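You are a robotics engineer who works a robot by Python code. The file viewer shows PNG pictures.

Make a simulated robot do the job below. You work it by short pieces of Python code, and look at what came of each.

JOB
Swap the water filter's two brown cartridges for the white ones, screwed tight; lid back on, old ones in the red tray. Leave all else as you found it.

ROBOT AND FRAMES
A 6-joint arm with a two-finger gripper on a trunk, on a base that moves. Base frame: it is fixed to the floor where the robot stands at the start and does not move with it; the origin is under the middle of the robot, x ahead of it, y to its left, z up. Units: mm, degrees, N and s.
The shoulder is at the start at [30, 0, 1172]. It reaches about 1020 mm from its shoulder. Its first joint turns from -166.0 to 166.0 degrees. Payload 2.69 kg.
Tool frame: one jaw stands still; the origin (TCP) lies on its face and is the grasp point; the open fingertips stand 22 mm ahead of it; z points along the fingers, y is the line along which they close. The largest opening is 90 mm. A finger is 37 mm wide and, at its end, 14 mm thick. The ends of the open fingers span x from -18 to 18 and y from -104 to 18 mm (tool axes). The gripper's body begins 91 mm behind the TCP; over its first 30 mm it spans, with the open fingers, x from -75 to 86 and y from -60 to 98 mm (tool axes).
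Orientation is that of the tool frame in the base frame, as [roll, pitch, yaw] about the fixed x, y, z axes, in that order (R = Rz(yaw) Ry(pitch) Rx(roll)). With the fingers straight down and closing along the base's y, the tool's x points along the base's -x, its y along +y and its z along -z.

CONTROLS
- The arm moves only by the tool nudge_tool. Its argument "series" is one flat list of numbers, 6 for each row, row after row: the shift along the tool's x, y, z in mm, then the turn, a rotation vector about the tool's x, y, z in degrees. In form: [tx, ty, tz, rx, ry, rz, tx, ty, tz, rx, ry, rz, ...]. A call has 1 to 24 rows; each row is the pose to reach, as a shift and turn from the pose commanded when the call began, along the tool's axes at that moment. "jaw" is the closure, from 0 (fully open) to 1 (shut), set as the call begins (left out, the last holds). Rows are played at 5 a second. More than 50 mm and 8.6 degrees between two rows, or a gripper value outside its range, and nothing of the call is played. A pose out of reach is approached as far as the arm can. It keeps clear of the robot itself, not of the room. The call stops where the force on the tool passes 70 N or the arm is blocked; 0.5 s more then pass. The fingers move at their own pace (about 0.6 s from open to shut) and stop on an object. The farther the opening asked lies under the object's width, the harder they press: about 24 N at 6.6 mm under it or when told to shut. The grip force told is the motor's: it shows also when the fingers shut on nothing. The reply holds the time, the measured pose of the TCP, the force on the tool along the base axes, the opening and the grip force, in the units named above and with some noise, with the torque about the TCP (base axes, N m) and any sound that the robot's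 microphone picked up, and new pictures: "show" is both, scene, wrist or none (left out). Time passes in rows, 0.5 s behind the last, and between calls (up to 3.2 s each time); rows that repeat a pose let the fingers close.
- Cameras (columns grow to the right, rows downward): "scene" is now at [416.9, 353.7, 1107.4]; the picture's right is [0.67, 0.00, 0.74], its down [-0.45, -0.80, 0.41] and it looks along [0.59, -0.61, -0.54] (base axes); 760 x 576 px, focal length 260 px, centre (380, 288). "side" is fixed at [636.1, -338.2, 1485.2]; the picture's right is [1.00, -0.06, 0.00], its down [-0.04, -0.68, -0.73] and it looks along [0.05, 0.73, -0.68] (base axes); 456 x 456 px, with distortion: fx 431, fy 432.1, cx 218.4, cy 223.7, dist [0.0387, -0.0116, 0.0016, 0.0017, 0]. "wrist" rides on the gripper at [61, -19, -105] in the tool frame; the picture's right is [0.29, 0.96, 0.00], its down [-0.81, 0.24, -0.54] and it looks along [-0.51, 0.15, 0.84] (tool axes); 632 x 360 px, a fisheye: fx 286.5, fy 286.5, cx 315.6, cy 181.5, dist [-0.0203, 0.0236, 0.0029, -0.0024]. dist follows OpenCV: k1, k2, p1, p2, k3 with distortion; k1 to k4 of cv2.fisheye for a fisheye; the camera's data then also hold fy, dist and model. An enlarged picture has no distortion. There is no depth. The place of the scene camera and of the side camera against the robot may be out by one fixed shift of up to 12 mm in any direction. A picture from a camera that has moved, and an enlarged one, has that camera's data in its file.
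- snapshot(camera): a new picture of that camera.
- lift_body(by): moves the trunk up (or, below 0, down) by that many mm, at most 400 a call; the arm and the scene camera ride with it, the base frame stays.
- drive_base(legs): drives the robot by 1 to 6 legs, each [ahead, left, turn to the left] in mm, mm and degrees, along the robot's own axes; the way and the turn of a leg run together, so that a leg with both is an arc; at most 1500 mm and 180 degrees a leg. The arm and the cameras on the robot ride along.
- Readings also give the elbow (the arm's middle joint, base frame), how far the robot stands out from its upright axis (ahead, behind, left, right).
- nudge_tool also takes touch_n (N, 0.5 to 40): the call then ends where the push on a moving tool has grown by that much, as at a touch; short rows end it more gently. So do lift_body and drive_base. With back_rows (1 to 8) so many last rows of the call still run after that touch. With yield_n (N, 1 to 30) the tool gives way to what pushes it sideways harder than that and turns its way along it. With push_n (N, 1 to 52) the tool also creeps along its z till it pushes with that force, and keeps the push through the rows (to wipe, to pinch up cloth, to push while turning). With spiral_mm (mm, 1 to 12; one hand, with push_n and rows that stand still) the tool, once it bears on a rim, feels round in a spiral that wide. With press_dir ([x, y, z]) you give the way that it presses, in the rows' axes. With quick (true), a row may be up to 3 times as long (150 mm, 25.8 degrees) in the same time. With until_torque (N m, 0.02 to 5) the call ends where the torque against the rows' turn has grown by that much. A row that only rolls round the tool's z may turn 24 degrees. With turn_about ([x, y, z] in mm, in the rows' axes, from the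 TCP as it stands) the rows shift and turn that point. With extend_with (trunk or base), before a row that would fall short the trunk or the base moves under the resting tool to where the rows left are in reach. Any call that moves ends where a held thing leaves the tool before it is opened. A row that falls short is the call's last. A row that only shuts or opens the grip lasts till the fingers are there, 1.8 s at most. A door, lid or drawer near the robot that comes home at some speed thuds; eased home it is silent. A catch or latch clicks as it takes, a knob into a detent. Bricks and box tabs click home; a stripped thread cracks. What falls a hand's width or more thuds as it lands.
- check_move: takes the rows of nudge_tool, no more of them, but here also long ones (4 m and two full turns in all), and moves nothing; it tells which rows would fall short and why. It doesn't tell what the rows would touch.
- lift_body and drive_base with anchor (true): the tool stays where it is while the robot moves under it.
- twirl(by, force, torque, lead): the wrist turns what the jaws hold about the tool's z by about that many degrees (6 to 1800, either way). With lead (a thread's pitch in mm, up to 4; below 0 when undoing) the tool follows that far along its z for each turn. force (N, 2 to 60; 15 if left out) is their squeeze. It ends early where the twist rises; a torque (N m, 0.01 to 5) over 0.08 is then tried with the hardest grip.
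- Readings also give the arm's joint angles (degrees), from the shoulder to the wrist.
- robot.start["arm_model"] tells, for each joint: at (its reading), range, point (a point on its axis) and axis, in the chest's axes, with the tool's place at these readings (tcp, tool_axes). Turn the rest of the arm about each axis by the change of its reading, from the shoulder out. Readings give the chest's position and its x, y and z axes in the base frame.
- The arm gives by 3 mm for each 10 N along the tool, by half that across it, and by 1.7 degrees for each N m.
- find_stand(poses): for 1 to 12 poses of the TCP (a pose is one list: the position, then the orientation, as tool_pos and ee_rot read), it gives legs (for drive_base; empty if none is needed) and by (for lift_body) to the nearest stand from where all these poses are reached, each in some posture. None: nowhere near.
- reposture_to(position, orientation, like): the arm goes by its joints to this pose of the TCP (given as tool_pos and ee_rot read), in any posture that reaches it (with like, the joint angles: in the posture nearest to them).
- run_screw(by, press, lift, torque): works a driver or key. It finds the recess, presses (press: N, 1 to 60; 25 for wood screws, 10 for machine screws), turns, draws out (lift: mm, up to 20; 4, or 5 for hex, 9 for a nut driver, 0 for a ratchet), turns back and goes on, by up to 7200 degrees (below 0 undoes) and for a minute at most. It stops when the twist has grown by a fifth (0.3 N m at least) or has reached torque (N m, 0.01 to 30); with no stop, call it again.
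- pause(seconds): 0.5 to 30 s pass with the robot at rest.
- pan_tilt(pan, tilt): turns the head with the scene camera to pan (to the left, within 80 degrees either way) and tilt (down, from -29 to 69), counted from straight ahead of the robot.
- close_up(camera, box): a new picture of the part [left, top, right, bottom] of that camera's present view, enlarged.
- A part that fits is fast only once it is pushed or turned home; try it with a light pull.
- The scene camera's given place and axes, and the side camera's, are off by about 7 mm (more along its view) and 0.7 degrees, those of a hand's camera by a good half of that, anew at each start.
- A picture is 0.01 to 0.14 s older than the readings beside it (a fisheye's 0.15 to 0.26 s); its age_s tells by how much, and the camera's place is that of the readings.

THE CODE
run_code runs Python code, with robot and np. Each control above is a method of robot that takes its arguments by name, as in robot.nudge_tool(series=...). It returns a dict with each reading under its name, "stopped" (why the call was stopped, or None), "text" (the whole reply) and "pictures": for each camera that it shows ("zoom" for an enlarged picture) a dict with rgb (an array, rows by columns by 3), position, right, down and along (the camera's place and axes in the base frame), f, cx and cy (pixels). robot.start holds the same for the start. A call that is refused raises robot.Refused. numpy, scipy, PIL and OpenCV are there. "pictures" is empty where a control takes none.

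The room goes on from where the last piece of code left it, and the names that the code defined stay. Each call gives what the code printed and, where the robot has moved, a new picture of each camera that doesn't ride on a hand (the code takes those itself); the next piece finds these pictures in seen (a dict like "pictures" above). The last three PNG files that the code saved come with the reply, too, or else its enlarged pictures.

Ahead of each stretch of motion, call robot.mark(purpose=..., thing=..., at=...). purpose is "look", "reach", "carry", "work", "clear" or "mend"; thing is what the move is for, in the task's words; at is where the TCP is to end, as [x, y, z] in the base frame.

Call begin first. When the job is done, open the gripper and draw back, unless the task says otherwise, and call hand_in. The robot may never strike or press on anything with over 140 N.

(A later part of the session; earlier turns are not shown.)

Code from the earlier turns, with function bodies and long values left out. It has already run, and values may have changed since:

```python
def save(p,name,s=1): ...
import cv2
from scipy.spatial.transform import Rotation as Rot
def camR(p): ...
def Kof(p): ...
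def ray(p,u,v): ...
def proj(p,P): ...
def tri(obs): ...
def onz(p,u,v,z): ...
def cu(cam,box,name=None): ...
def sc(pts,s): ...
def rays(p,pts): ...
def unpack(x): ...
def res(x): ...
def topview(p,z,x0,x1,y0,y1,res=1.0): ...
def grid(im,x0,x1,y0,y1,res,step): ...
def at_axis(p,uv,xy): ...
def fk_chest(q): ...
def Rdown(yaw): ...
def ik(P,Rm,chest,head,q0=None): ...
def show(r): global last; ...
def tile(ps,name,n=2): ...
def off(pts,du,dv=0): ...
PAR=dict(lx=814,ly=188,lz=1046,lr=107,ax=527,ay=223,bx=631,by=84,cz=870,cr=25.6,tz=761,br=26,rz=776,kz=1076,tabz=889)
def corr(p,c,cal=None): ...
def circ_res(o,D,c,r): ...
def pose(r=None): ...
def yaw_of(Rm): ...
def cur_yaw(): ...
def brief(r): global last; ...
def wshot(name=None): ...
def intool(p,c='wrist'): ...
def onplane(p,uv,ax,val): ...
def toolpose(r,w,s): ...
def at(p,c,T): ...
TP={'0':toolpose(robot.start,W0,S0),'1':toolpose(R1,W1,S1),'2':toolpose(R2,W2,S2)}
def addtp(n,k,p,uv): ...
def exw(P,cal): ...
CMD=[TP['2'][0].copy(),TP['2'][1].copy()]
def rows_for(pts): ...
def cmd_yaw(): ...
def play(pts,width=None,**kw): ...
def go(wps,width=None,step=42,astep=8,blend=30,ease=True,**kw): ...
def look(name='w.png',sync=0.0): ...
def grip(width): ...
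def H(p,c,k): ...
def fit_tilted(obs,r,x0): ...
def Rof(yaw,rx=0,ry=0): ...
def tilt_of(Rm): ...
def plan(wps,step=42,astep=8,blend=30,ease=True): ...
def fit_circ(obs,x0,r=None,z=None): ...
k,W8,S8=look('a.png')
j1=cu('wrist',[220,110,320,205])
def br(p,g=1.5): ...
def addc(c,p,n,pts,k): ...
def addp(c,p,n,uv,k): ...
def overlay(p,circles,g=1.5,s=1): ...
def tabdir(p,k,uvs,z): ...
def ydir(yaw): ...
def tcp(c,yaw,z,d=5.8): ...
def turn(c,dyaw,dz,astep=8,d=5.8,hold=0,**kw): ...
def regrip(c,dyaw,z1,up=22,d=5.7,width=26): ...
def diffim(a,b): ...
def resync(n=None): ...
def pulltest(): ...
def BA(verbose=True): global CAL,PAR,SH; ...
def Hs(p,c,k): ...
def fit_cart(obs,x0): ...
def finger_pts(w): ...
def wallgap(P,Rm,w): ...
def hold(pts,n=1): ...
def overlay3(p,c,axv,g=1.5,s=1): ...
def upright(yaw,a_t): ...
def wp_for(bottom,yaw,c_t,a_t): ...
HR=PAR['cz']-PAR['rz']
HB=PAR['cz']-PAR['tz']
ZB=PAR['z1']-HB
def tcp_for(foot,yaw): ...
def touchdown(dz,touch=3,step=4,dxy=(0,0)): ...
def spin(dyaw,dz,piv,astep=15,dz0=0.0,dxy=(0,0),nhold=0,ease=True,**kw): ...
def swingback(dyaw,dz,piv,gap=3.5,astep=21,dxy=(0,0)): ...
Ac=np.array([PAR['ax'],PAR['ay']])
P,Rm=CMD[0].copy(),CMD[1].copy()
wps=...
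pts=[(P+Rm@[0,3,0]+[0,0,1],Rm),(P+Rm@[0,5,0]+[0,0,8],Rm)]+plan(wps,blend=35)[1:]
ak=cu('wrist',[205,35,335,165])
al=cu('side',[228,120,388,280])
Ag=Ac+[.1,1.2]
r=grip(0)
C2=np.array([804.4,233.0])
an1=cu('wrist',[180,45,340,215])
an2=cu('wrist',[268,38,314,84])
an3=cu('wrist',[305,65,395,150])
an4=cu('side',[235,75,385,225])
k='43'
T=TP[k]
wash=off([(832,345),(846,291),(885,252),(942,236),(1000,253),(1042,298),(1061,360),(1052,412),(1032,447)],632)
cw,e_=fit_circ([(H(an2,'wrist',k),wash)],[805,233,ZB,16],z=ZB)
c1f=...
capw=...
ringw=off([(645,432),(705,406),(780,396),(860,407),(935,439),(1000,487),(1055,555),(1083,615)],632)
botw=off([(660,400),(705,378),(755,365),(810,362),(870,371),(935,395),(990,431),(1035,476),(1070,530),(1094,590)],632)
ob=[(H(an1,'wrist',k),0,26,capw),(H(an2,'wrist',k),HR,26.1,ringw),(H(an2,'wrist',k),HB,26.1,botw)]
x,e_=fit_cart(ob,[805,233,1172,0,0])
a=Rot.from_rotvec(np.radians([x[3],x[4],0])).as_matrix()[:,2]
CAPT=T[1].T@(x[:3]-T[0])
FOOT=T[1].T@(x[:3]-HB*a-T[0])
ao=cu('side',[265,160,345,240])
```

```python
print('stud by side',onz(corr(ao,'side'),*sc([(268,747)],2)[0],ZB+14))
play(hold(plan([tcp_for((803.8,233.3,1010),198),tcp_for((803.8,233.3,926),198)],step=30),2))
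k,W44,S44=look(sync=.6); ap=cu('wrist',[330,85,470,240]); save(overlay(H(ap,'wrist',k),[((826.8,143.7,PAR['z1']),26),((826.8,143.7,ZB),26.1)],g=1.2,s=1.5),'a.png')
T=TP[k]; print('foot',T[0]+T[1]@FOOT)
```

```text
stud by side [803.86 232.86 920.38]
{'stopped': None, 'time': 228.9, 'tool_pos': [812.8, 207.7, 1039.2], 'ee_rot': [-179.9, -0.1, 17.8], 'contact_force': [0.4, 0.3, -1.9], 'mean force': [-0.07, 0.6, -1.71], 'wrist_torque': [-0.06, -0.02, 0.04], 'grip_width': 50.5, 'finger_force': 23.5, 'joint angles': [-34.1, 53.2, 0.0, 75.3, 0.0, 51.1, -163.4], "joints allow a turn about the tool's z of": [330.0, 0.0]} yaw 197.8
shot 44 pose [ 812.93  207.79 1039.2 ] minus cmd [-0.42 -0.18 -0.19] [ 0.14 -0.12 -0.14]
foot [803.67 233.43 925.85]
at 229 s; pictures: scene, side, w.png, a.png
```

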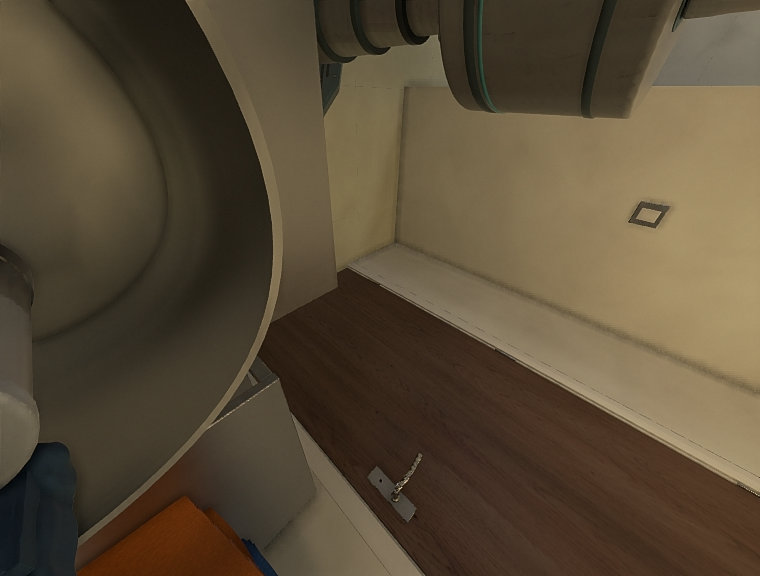

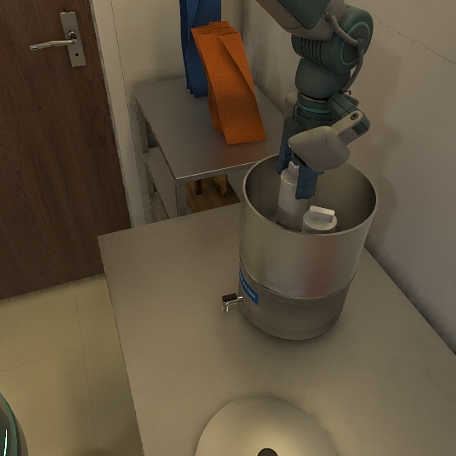

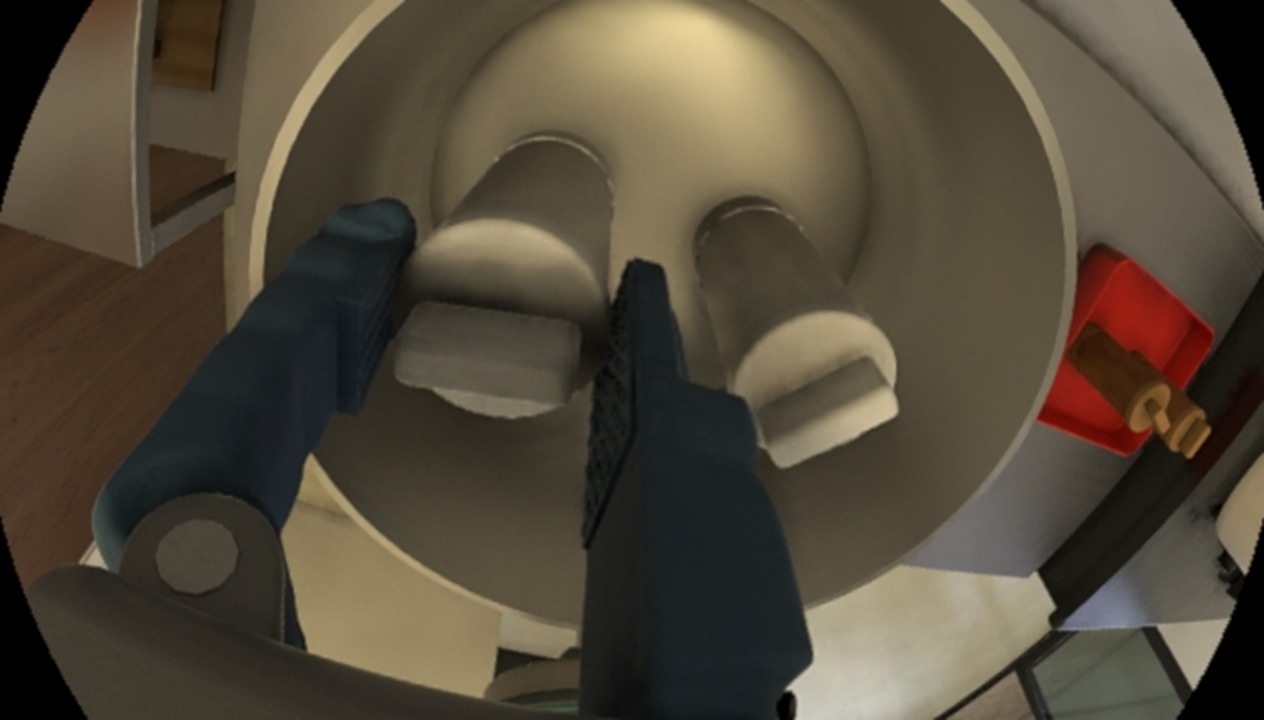

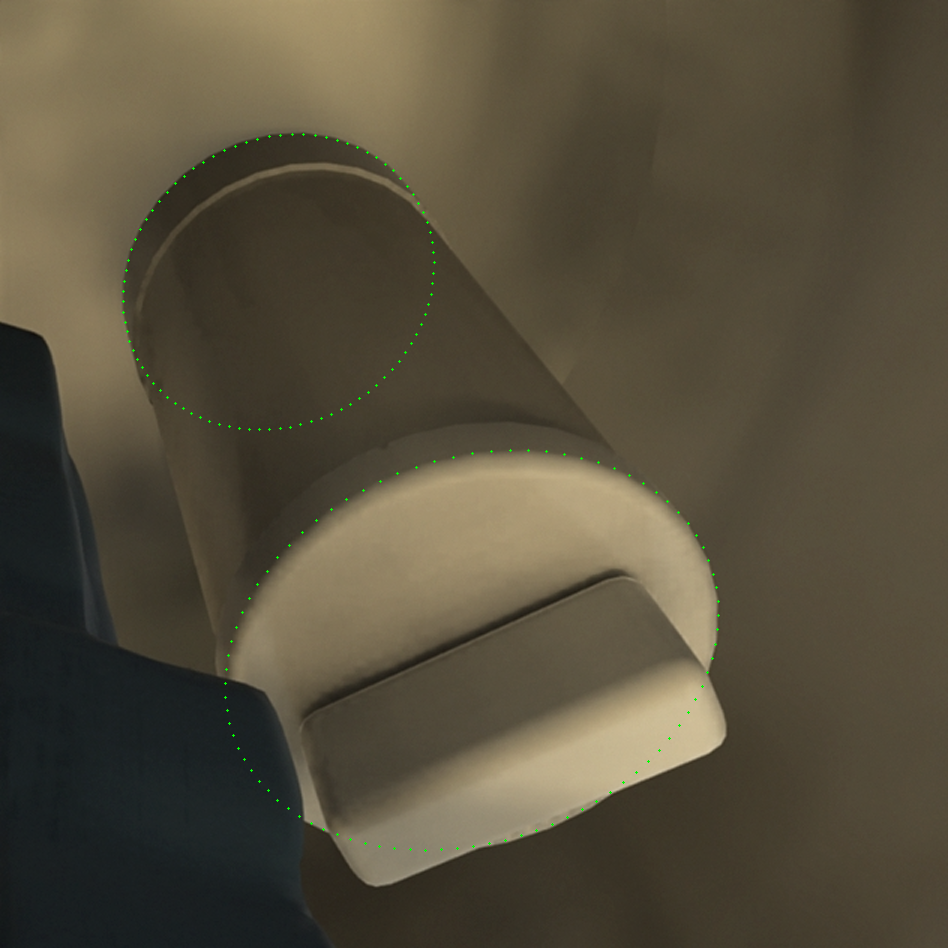

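```python
r=touchdown(20,touch=3,step=2)
f=CMD[0]+CMD[1]@FOOT; print('foot',f,ZB)
assert r['stopped'] and abs(f[2]-ZB-4.7)<1.8
PIV=[-1.6,-25.6,0]; d=np.array([803.8,233.2])-(CMD[0]+CMD[1]@PIV)[:2]; print(d)
robot.mark(purpose='work',thing='white cartridge',at=list(tcp((803.8,233.2),0,1021,25.6)[:3]))
r=spin(-120,-.5,PIV,astep=8.4,dz0=-2.2,dxy=d,until_torque=.4); assert not r['stopped']
r=spin(-209,-.9,PIV,astep=14,dz0=-.2,until_torque=.4)
k,W45,S45=look(); ad=cu('side',[228,120,388,280]); save(diffim(al,ad),'a.png',2)
```

```text
{'stopped': "stopped in row 9: the force on the tool changed by as much as was asked; the commanded pose now lies on the row's line, as far along as the tool got", 'time': 231.2, 'tool_pos': [813.2, 209.1, 1023.6], 'ee_rot': [179.8, -0.2, 17.9], 'contact_force': [1.8, 2.4, -6.0], 'wrist_torque': [-0.23, -0.15, -0.07], 'grip_width': 50.5, 'finger_force': 23.8, 'joint angles': [-34.3, 54.4, 0.0, 75.2, -0.3, 50.0, -163.1], "joints allow a turn about the tool's z of": [330.0, 0.0], 'stopped in row 9': "the force on the tool changed by as much as was asked; the commanded pose now lies on the row's line, as far along as the tool got"} yaw 197.9
foot [803.72 233.38 910.94] 906.3808584839776
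[0.1  1.47]
{'stopped': None, 'time': 234.8, 'tool_pos': [780.0, 236.6, 1023.9], 'ee_rot': [180.0, 0.0, -102.0], 'contact_force': [3.1, 2.3, 1.4], 'wrist_torque': [0.02, -0.02, 0.11], 'grip_width': 50.5, 'finger_force': 24.6, 'joint angles': [-37.9, 53.4, 0.0, 77.6, 0.2, 48.8, -40.0], "joints allow a turn about the tool's z of": [210.0, -130.0]} yaw 78.0
   axis by readings [ 805.07  233.63 1023.97] commanded [ 803.8   233.2  1021.62]
{'stopped': None, 'time': 238.5, 'tool_pos': [824.6, 217.6, 1023.9], 'ee_rot': [179.9, -0.3, 49.1], 'contact_force': [-2.3, -2.5, 2.3], 'wrist_torque': [0.01, -0.07, 0.11], 'grip_width': 49.8, 'finger_force': 23.1, 'joint angles': [-34.2, 56.7, 0.0, 70.9, 0.0, 51.9, 165.4], "joints allow a turn about the tool's z of": [0.0, -330.0]} yaw -130.9
   axis by readings [ 803.72  233.4  1023.22] commanded [ 803.8   233.2  1020.52]
shot 45 pose [ 824.12  217.84 1023.26] minus cmd [-0.03  0.26  2.74] [ 0.16 -0.24  0.18]
at 238 s; pictures: scene, side, w.png, a.png
```

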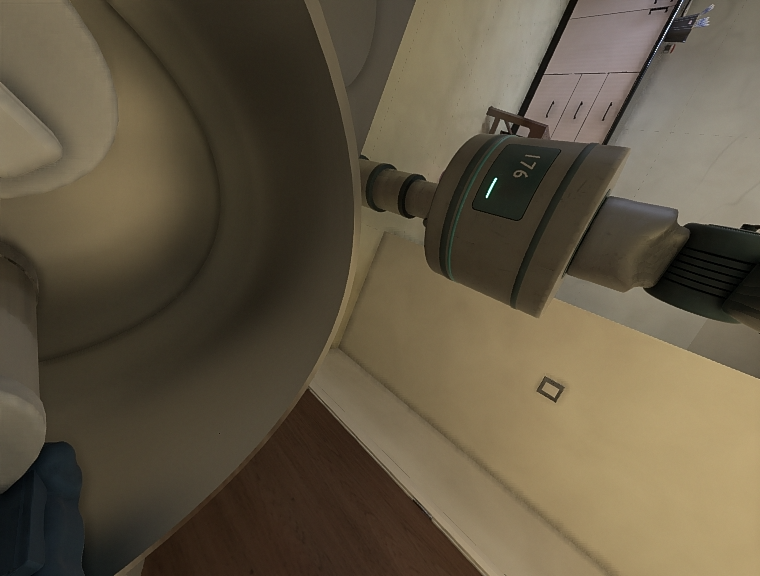

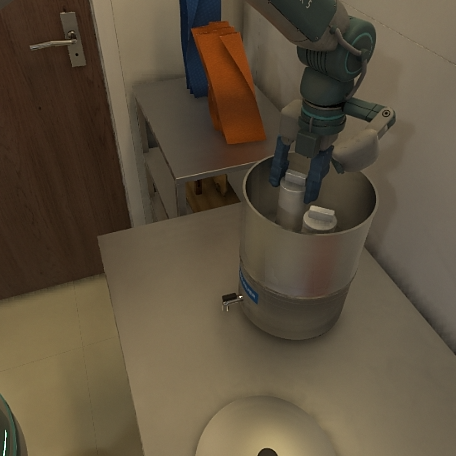

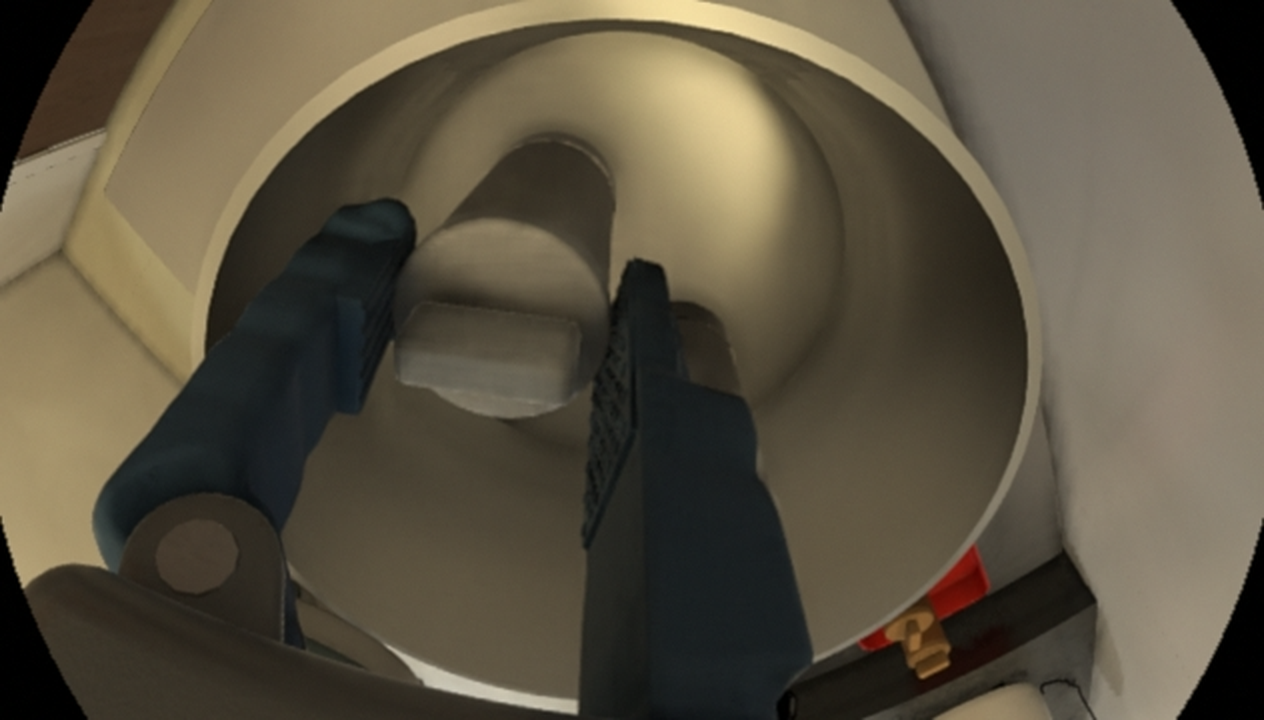

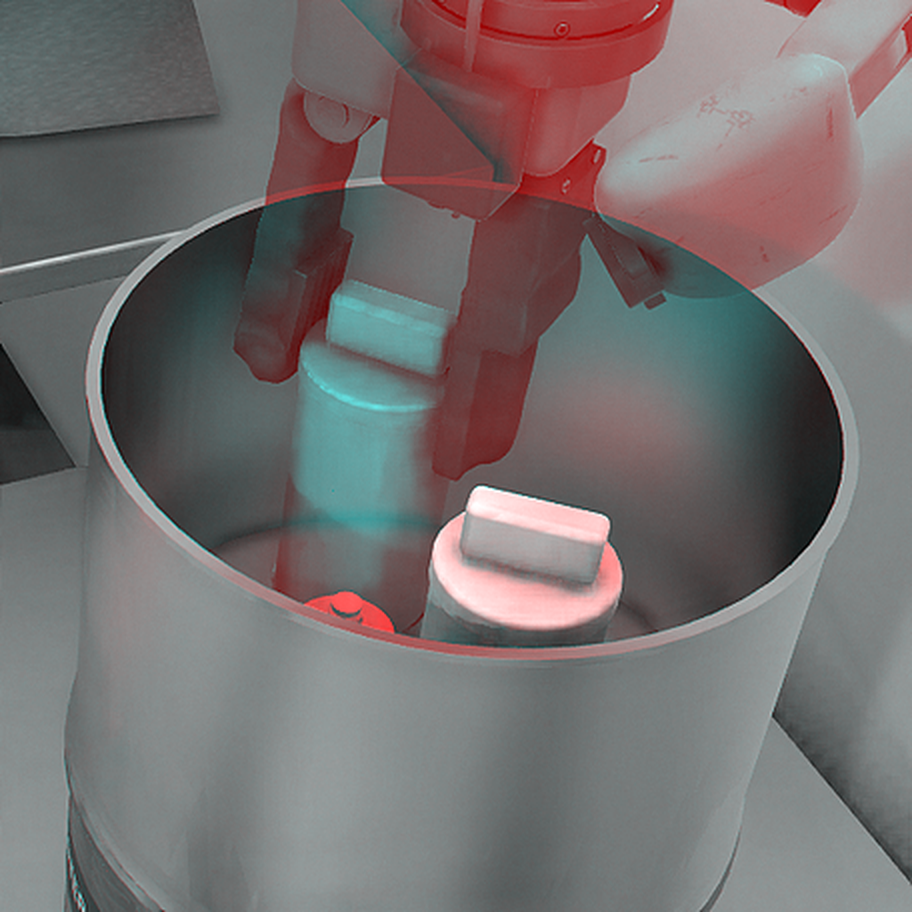

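```python
for dz in (1.2,.5):
    swingback(329,dz,PIV)
    r=spin(-329,-1.4,PIV,astep=16,dz0=-.4,until_torque=.35); assert not r['stopped']
swingback(230,0.4,PIV); Y0=cur_yaw()
r=spin(-160,-.7,PIV,astep=7.5,dz0=-.2,until_torque=.25); print('turned',cur_yaw()-Y0)
k,W46,S46=look(); ad=cu('side',[228,120,388,280]); save(diffim(al,ad),'a.png',2)
```

```text
{'stopped': None, 'time': 244.1, 'tool_pos': [814.3, 210.3, 1023.5], 'ee_rot': [-179.9, 0.1, 18.0], 'contact_force': [1.4, -3.3, -0.1], 'wrist_torque': [-0.04, -0.02, -0.02], 'grip_width': 58.5, 'finger_force': 0.1, 'joint angles': [-34.1, 54.9, 0.0, 74.5, 0.3, 50.3, -163.8], "joints allow a turn about the tool's z of": [330.0, 0.0]} yaw 198.0
   open: axis by readings [ 804.81  233.49 1023.42] commanded [ 803.8   233.2  1021.72]
{'stopped': None, 'time': 245.2, 'tool_pos': [813.9, 210.6, 1023.6], 'ee_rot': [-179.9, 0.1, 18.0], 'contact_force': [2.3, -2.3, -0.4], 'mean force': [1.94, -1.85, 0.06], 'wrist_torque': [0.07, 0.02, -0.02], 'grip_width': 50.2, 'finger_force': 23.8, 'joint angles': [-34.2, 54.9, 0.0, 74.6, 0.2, 50.4, -163.7], "joints allow a turn about the tool's z of": [330.0, 0.0]} yaw 198.0
{'stopped': None, 'time': 250.2, 'tool_pos': [825.2, 218.9, 1022.0], 'ee_rot': [-179.9, -0.2, 48.6], 'contact_force': [1.0, -2.0, 0.7], 'wrist_torque': [0.0, 0.02, 0.06], 'grip_width': 50.2, 'finger_force': 23.7, 'joint angles': [-34.2, 56.8, 0.0, 70.8, 0.2, 52.0, 165.7], "joints allow a turn about the tool's z of": [0.0, -330.0]} yaw -131.4
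   axis by readings [ 804.95  233.96 1021.64] commanded [ 803.8   233.2  1019.92]
{'stopped': None, 'time': 255.3, 'tool_pos': [813.4, 209.7, 1022.5], 'ee_rot': [-180.0, 0.0, 17.9], 'contact_force': [-0.4, -2.2, -0.6], 'wrist_torque': [0.01, 0.0, -0.01], 'grip_width': 58.5, 'finger_force': 0.1, 'joint angles': [-34.2, 54.9, 0.0, 74.9, 0.0, 50.0, -163.6], "joints allow a turn about the tool's z of": [330.0, 0.0]} yaw 197.9
   open: axis by readings [ 804.11  232.86 1021.86] commanded [ 803.8   233.2  1020.42]
{'stopped': None, 'time': 256.3, 'tool_pos': [814.3, 210.9, 1022.6], 'ee_rot': [-180.0, 0.1, 17.9], 'contact_force': [0.6, -3.3, 1.7], 'mean force': [0.31, -2.71, 0.74], 'wrist_torque': [0.04, 0.03, 0.02], 'grip_width': 50.6, 'finger_force': 23.9, 'joint angles': [-34.3, 55.1, 0.0, 74.5, -0.1, 50.4, -163.5], "joints allow a turn about the tool's z of": [330.0, 0.0]} yaw 197.9
{'stopped': None, 'time': 261.3, 'tool_pos': [824.8, 216.2, 1020.3], 'ee_rot': [179.9, -0.3, 48.7], 'contact_force': [1.5, -2.2, 0.9], 'wrist_torque': [0.01, -0.08, 0.05], 'grip_width': 50.3, 'finger_force': 24.0, 'joint angles': [-34.3, 56.8, 0.0, 71.0, 0.0, 51.7, 165.7], "joints allow a turn about the tool's z of": [0.0, -330.0]} yaw -131.3
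   axis by readings [ 804.48  232.24 1020.2 ] commanded [ 803.8   233.2  1018.62]
{'stopped': None, 'time': 265.0, 'tool_pos': [779.2, 228.1, 1021.2], 'ee_rot': [179.9, 0.1, -80.9], 'contact_force': [-0.9, -0.4, 0.0], 'wrist_torque': [0.0, -0.03, 0.01], 'grip_width': 58.5, 'finger_force': 0.1, 'joint angles': [-37.2, 52.9, 0.0, 79.2, 0.2, 47.6, -61.9], "joints allow a turn about the tool's z of": [230.0, -110.0]} yaw 99.1
   open: axis by readings [ 804.22  233.62 1020.99] commanded [ 803.8   233.2  1019.02]
{'stopped': None, 'time': 266.1, 'tool_pos': [779.5, 228.0, 1021.0], 'ee_rot': [179.9, 0.0, -80.9], 'contact_force': [0.7, 2.1, 0.9], 'mean force': [-0.24, 0.28, 1.25], 'wrist_torque': [-0.01, -0.05, 0.0], 'grip_width': 50.4, 'finger_force': 24.3, 'joint angles': [-37.2, 53.0, 0.0, 79.1, 0.2, 47.8, -61.8], "joints allow a turn about the tool's z of": [230.0, -110.0]} yaw 99.1
{'stopped': 'stopped in row 13: the torque grew by the amount asked; the commanded pose is now the measured one', 'time': 269.2, 'tool_pos': [796.5, 257.7, 1019.9], 'ee_rot': [179.8, -0.1, -164.2], 'contact_force': [2.5, 0.0, 0.2], 'wrist_torque': [0.05, -0.02, -0.17], 'grip_width': 50.4, 'finger_force': 24.2, 'joint angles': [-38.3, 57.0, 0.0, 70.4, 0.2, 52.3, 22.6], "joints allow a turn about the tool's z of": [150.0, -190.0], 'stopped in row 13': 'the torque grew by the amount asked; the commanded pose is now the measured one'} yaw 15.8
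   axis by readings [ 804.44  233.7  1020.15] commanded [ 804.44  233.7  1020.15]
turned -83.29999999999998
shot 46 pose [ 795.93  257.9  1020.22] minus cmd [0. 0. 0.] [0. 0. 0.]
at 269 s; pictures: scene, side, w.png, a.png
```

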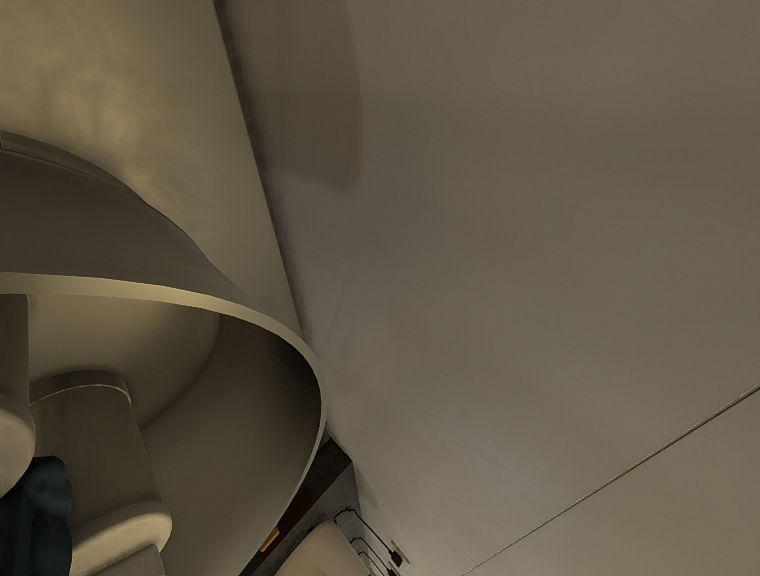

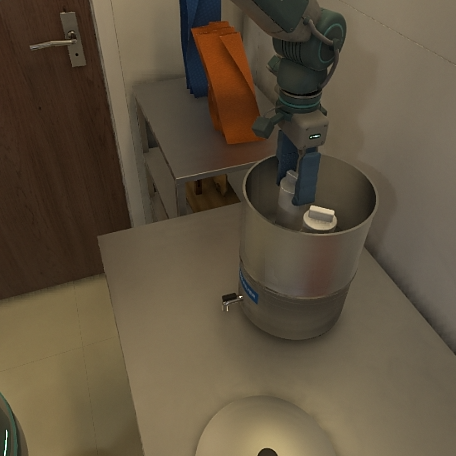

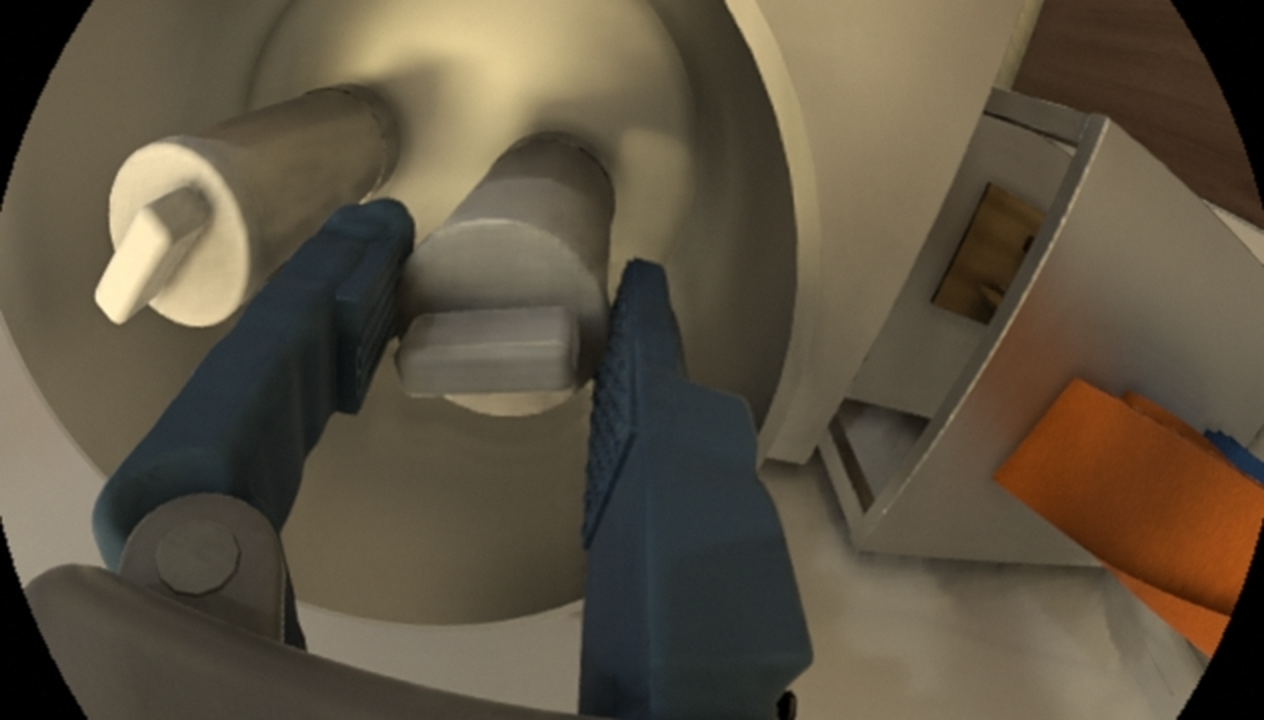

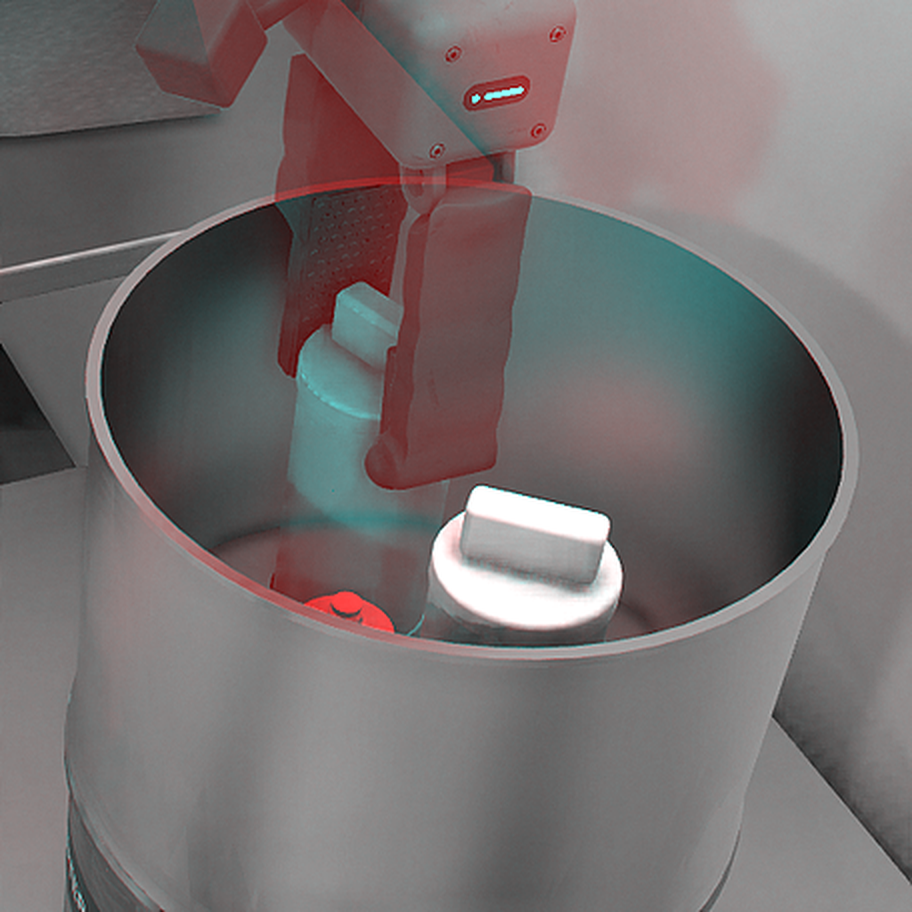

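```python
ae=cu('wrist',[180,45,340,215]); Y0=cur_yaw()
r=spin(-17,-.05,PIV,astep=2,dz0=-.8,nhold=2,until_torque=1.5); print('turned',cur_yaw()-Y0)
k,W47,S47=look(None); ad=cu('side',[228,120,388,280]); af=cu('wrist',[180,45,340,215]); tile([diffim(ae,af),diffim(al,ad)],'a.png')
# the lid on the table
print(fit_circ([(H(W8,'wrist','8'),sc([(465,325),(478,368),(520,393),(565,387),(595,355)],2))],[723,-124,800,15.6],r=15.6))
save(br(j1,1.6),'b.png')
```

```text
{'stopped': None, 'time': 272.7, 'tool_pos': [805.6, 258.3, 1020.5], 'ee_rot': [179.6, -0.2, -179.4], 'contact_force': [3.6, -0.7, 2.4], 'mean force': [3.32, -0.12, 1.74], 'wrist_torque': [0.08, -0.02, 0.79], 'grip_width': 50.4, 'finger_force': 24.0, 'joint angles': [-37.9, 57.9, 0.0, 68.5, 0.5, 53.1, 37.4], "joints allow a turn about the tool's z of": [130.0, -210.0]} yaw 0.6
   axis by readings [ 806.25  233.38 1019.9 ] commanded [ 804.44  233.7  1019.3 ]
turned -15.200000000000022
shot 47 pose [ 804.41  258.96 1020.09] minus cmd [ 1.03 -0.36  0.74] [ 0.3  -0.03  1.75]
(array([ 726.12, -125.36,  794.03,   15.6 ]), 0.13)
at 273 s; pictures: scene, side, a.png, b.png
```

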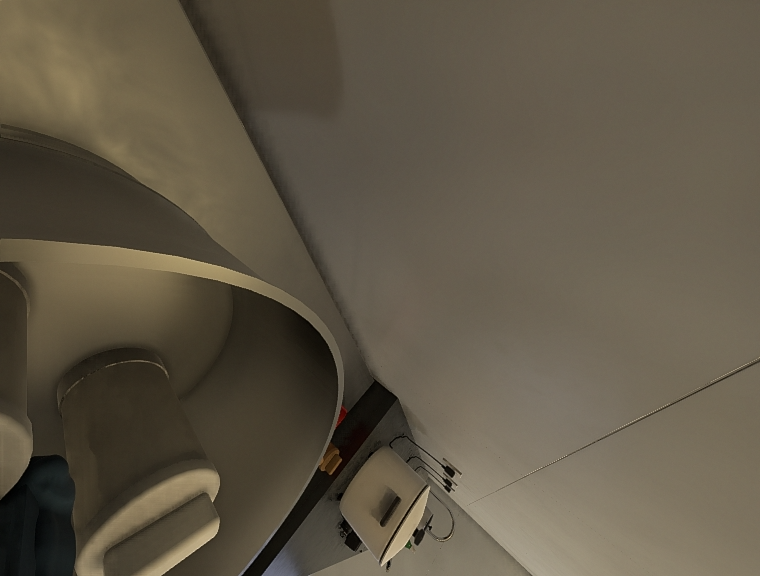

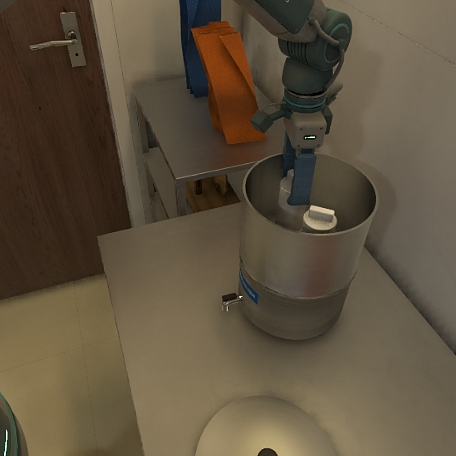

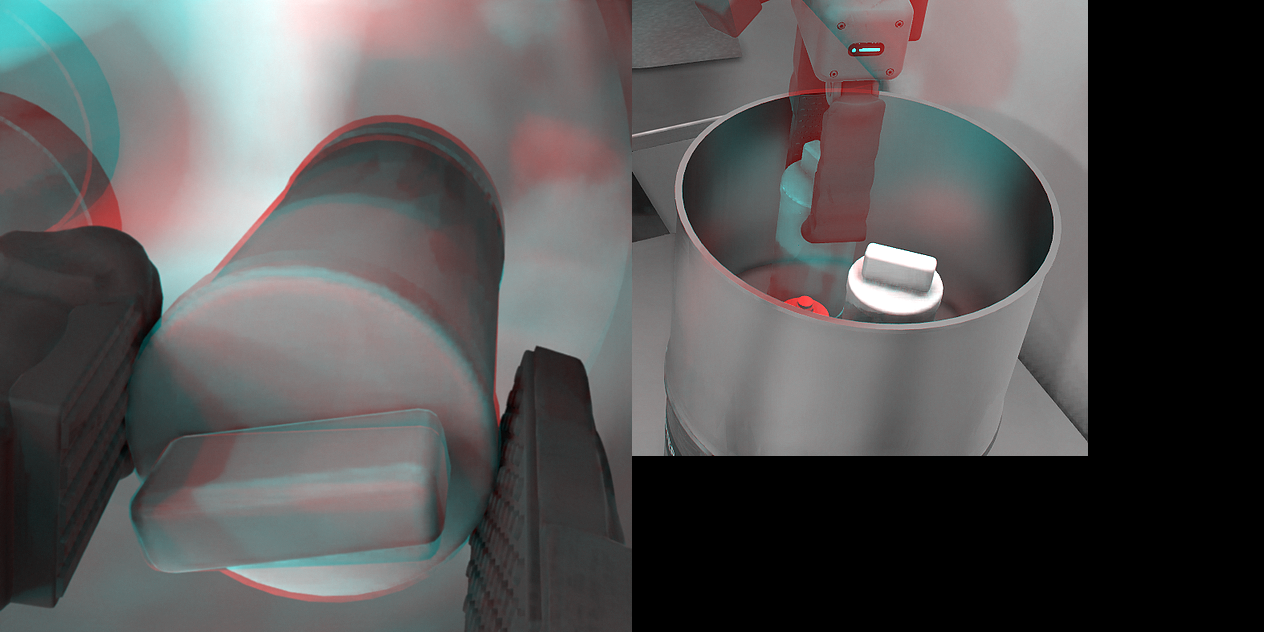

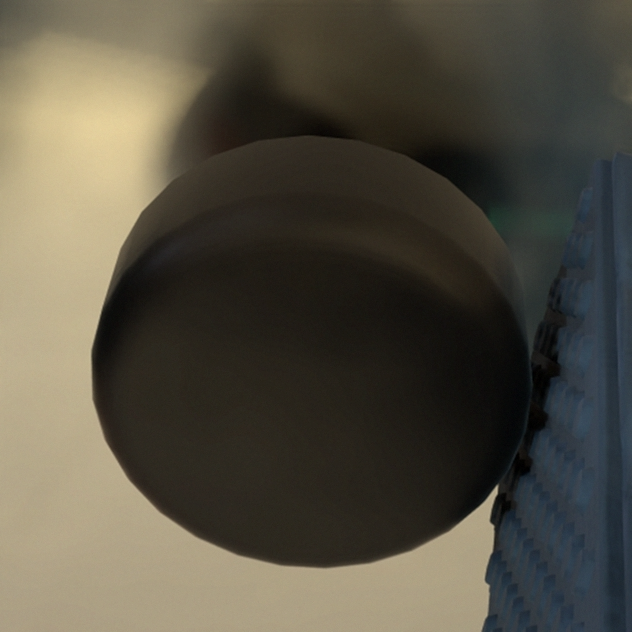

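```python
kn,e_=fit_circ([(H(j1,'wrist','8'),[(91,370),(105,445),(150,505),(230,552),(320,568),(410,552),(480,507),(520,445)])],[723,-124,800,15.6],r=15.6); print(kn,e_)
CMD[0]=CMD[0]+[.6,-.2,.6]
P,Rm=CMD[0].copy(),CMD[1].copy(); y_=cmd_yaw()
robot.mark(purpose='clear',thing='white cartridge',at=list(P+[0,3,70]))
grip(59)
robot.mark(purpose='reach',thing='lid',at=[724,-109,798])
pts=[(P+Rm@[0,3,0]+[0,0,2],Rm),(P+Rm@[0,3.6,0]+[0,0,10],Rm)]+plan([(*(P+Rm@[0,3.6,0]+[0,0,5]),y_),(*(P+Rm@[0,3.6,0]+[0,0,85]),y_),(745,-40,1100,0,2,0),(724,-105,980,0,5,0),(724,-106,835,0,5,0)],blend=40)[1:]
play(hold(pts,1))
k,W48,S48=look(sync=.7); aq=cu('wrist',[225,80,325,180]); save(overlay(H(aq,'wrist',k),[(kn[:3],15.6)],s=1.3),'a.png')
```

```text
[ 721.56 -125.09  800.8    15.6 ] 0.04
{'stopped': None, 'time': 274.5, 'tool_pos': [805.5, 258.6, 1020.7], 'ee_rot': [179.7, -0.2, 179.1], 'contact_force': [0.2, 2.6, 2.2], 'mean force': [0.06, 0.38, -0.08], 'wrist_torque': [-0.02, -0.01, -0.02], 'grip_width': 58.4, 'finger_force': 0.0, 'joint angles': [-37.9, 58.0, 0.0, 68.4, 0.5, 53.3, 38.8], "joints allow a turn about the tool's z of": [130.0, -210.0]} yaw -0.9
{'stopped': None, 'time': 279.3, 'tool_pos': [724.1, -105.7, 831.5], 'ee_rot': [175.0, -0.1, -179.6], 'contact_force': [0.1, 0.2, 0.7], 'wrist_torque': [0.01, 0.01, -0.01], 'grip_width': 58.4, 'finger_force': 0.1, 'joint angles': [-5.3, 60.4, 0.0, 111.4, 33.5, 9.0, -27.9], "joints allow a turn about the tool's z of": [200.0, -150.0]} yaw 0.4
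shot 48 pose [ 724.03 -105.39  832.41] minus cmd [ 0.03  0.61 -2.59] [-0.05  0.05  0.31]
at 279 s; pictures: scene, side, w.png, a.png
```

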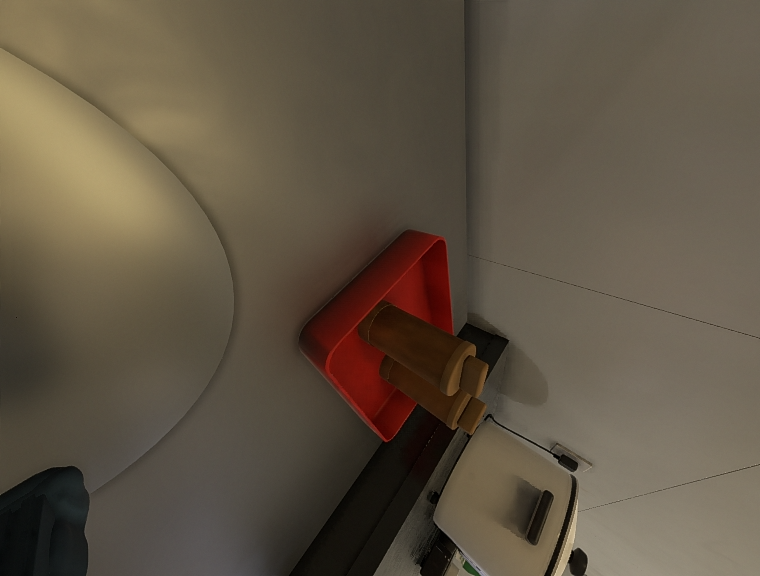

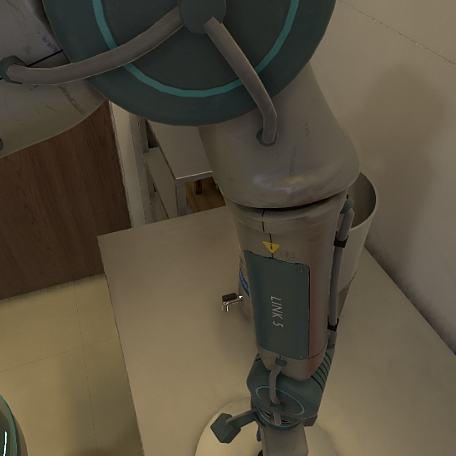

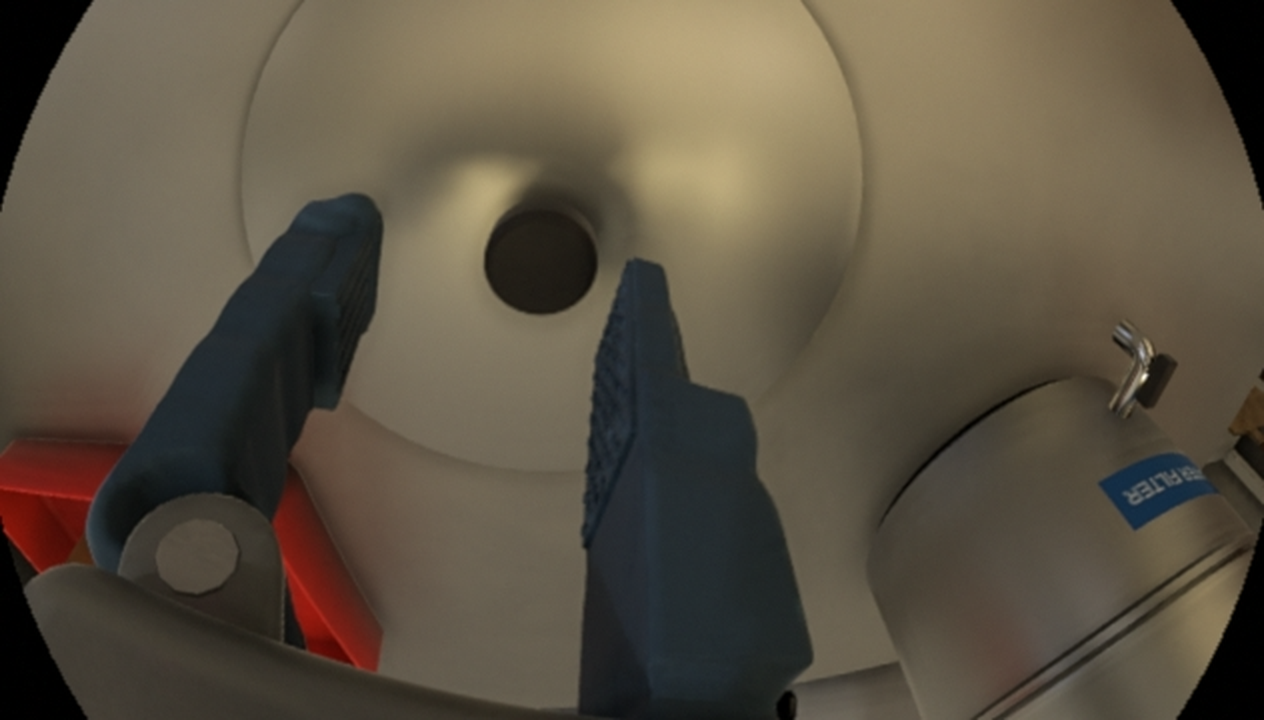

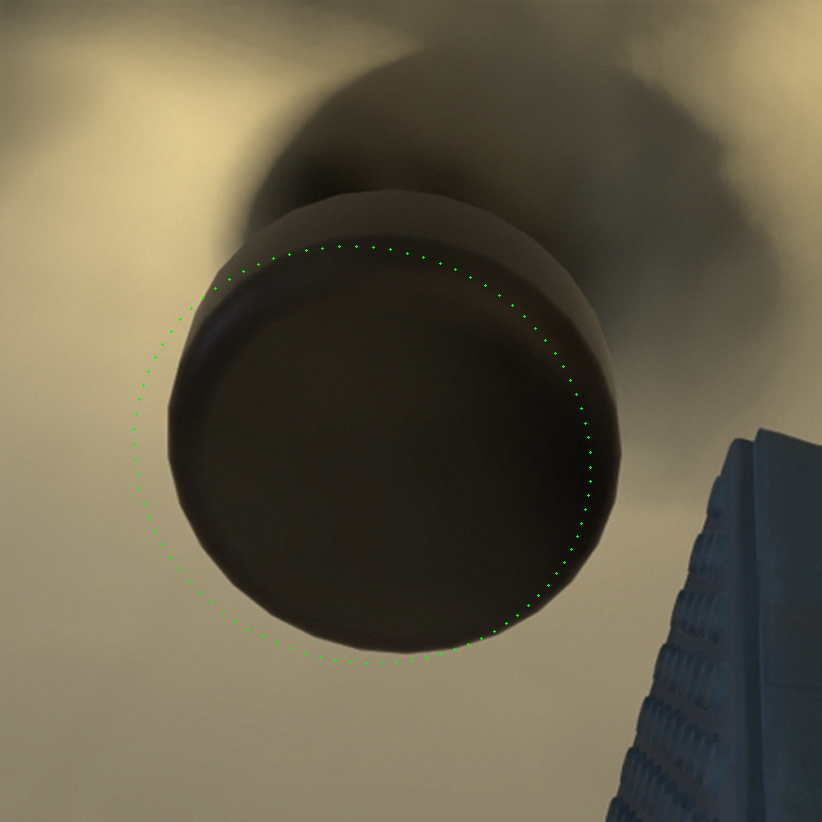

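```python
kn2,e_=fit_circ([(H(aq,'wrist','48'),sc([(167,425),(178,502),(233,585),(315,637),(405,654),(495,633),(570,575),(613,495)],1.3))],[723,-124,800,15.6],r=15.6); print(kn2,e_)
gx,gy=kn2[0],kn2[1]+16.2; assert abs(gx-722)<4 and abs(gy+107)<3
r=go([(gx,gy+3,815,0,5,0),(gx,gy+2.5,802,0,5,0),(gx,gy,799,0,5,0)],width=48,step=12,blend=4,touch_n=6); assert not r['stopped']
r=grip(0); assert 27<r['grip_width']<33
PC=(np.array([826.8,143.7])+[803.9,233.3])/2; print(PC)
robot.mark(purpose='carry',thing='lid',at=[PC[0],PC[1]+15.5,1075])
play(hold(plan([(gx,gy,1000,0,5,0),(733,-85,1130,0,5,0),(PC[0]-5,PC[1],1125,0,5,0),(PC[0],PC[1]+15.5,1100,0,5,0)],blend=60),2))
k,W49,S49=look(sync=.6); ar=cu('side',[228,110,398,280]); save(br(ar,1.3),'a.png',2.2)
```

```text
[ 721.44 -123.2   798.61   15.6 ] 0.09
{'stopped': None, 'time': 281.2, 'tool_pos': [722.2, -107.9, 799.8], 'ee_rot': [175.1, -0.2, -179.6], 'contact_force': [0.2, 0.6, -1.2], 'wrist_torque': [0.01, 0.0, -0.01], 'grip_width': 47.7, 'finger_force': 0.0, 'joint angles': [-5.1, 64.8, 0.0, 109.1, 41.7, 7.4, -36.4], "joints allow a turn about the tool's z of": [210.0, -140.0]} yaw 0.4
{'stopped': None, 'time': 283.1, 'tool_pos': [721.2, -107.3, 800.5], 'ee_rot': [174.6, 0.2, 179.8], 'contact_force': [0.3, 0.8, 0.8], 'mean force': [0.4, 0.19, 0.14], 'wrist_torque': [0.13, 0.0, -0.01], 'grip_width': 28.9, 'finger_force': 23.6, 'joint angles': [-4.7, 64.8, 0.0, 109.4, 47.2, 7.3, -41.8], "joints allow a turn about the tool's z of": [210.0, -140.0]} yaw -0.2
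[815.35 188.5 ]
{'stopped': None, 'time': 287.9, 'tool_pos': [814.8, 202.1, 1102.8], 'ee_rot': [174.7, 0.1, 179.9], 'contact_force': [0.2, 0.4, -1.6], 'mean force': [0.12, 0.12, -2.23], 'wrist_torque': [0.04, 0.01, -0.02], 'grip_width': 28.9, 'finger_force': 23.5, 'joint angles': [-32.0, 46.5, 0.0, 78.0, 5.6, 52.5, 29.1], "joints allow a turn about the tool's z of": [140.0, -200.0]} yaw -0.1
shot 49 pose [ 814.86  201.4  1102.12] minus cmd [-0.49 -2.6   2.12] [ 0.31 -0.05 -0.12]
at 288 s; pictures: scene, side, w.png, a.png
```

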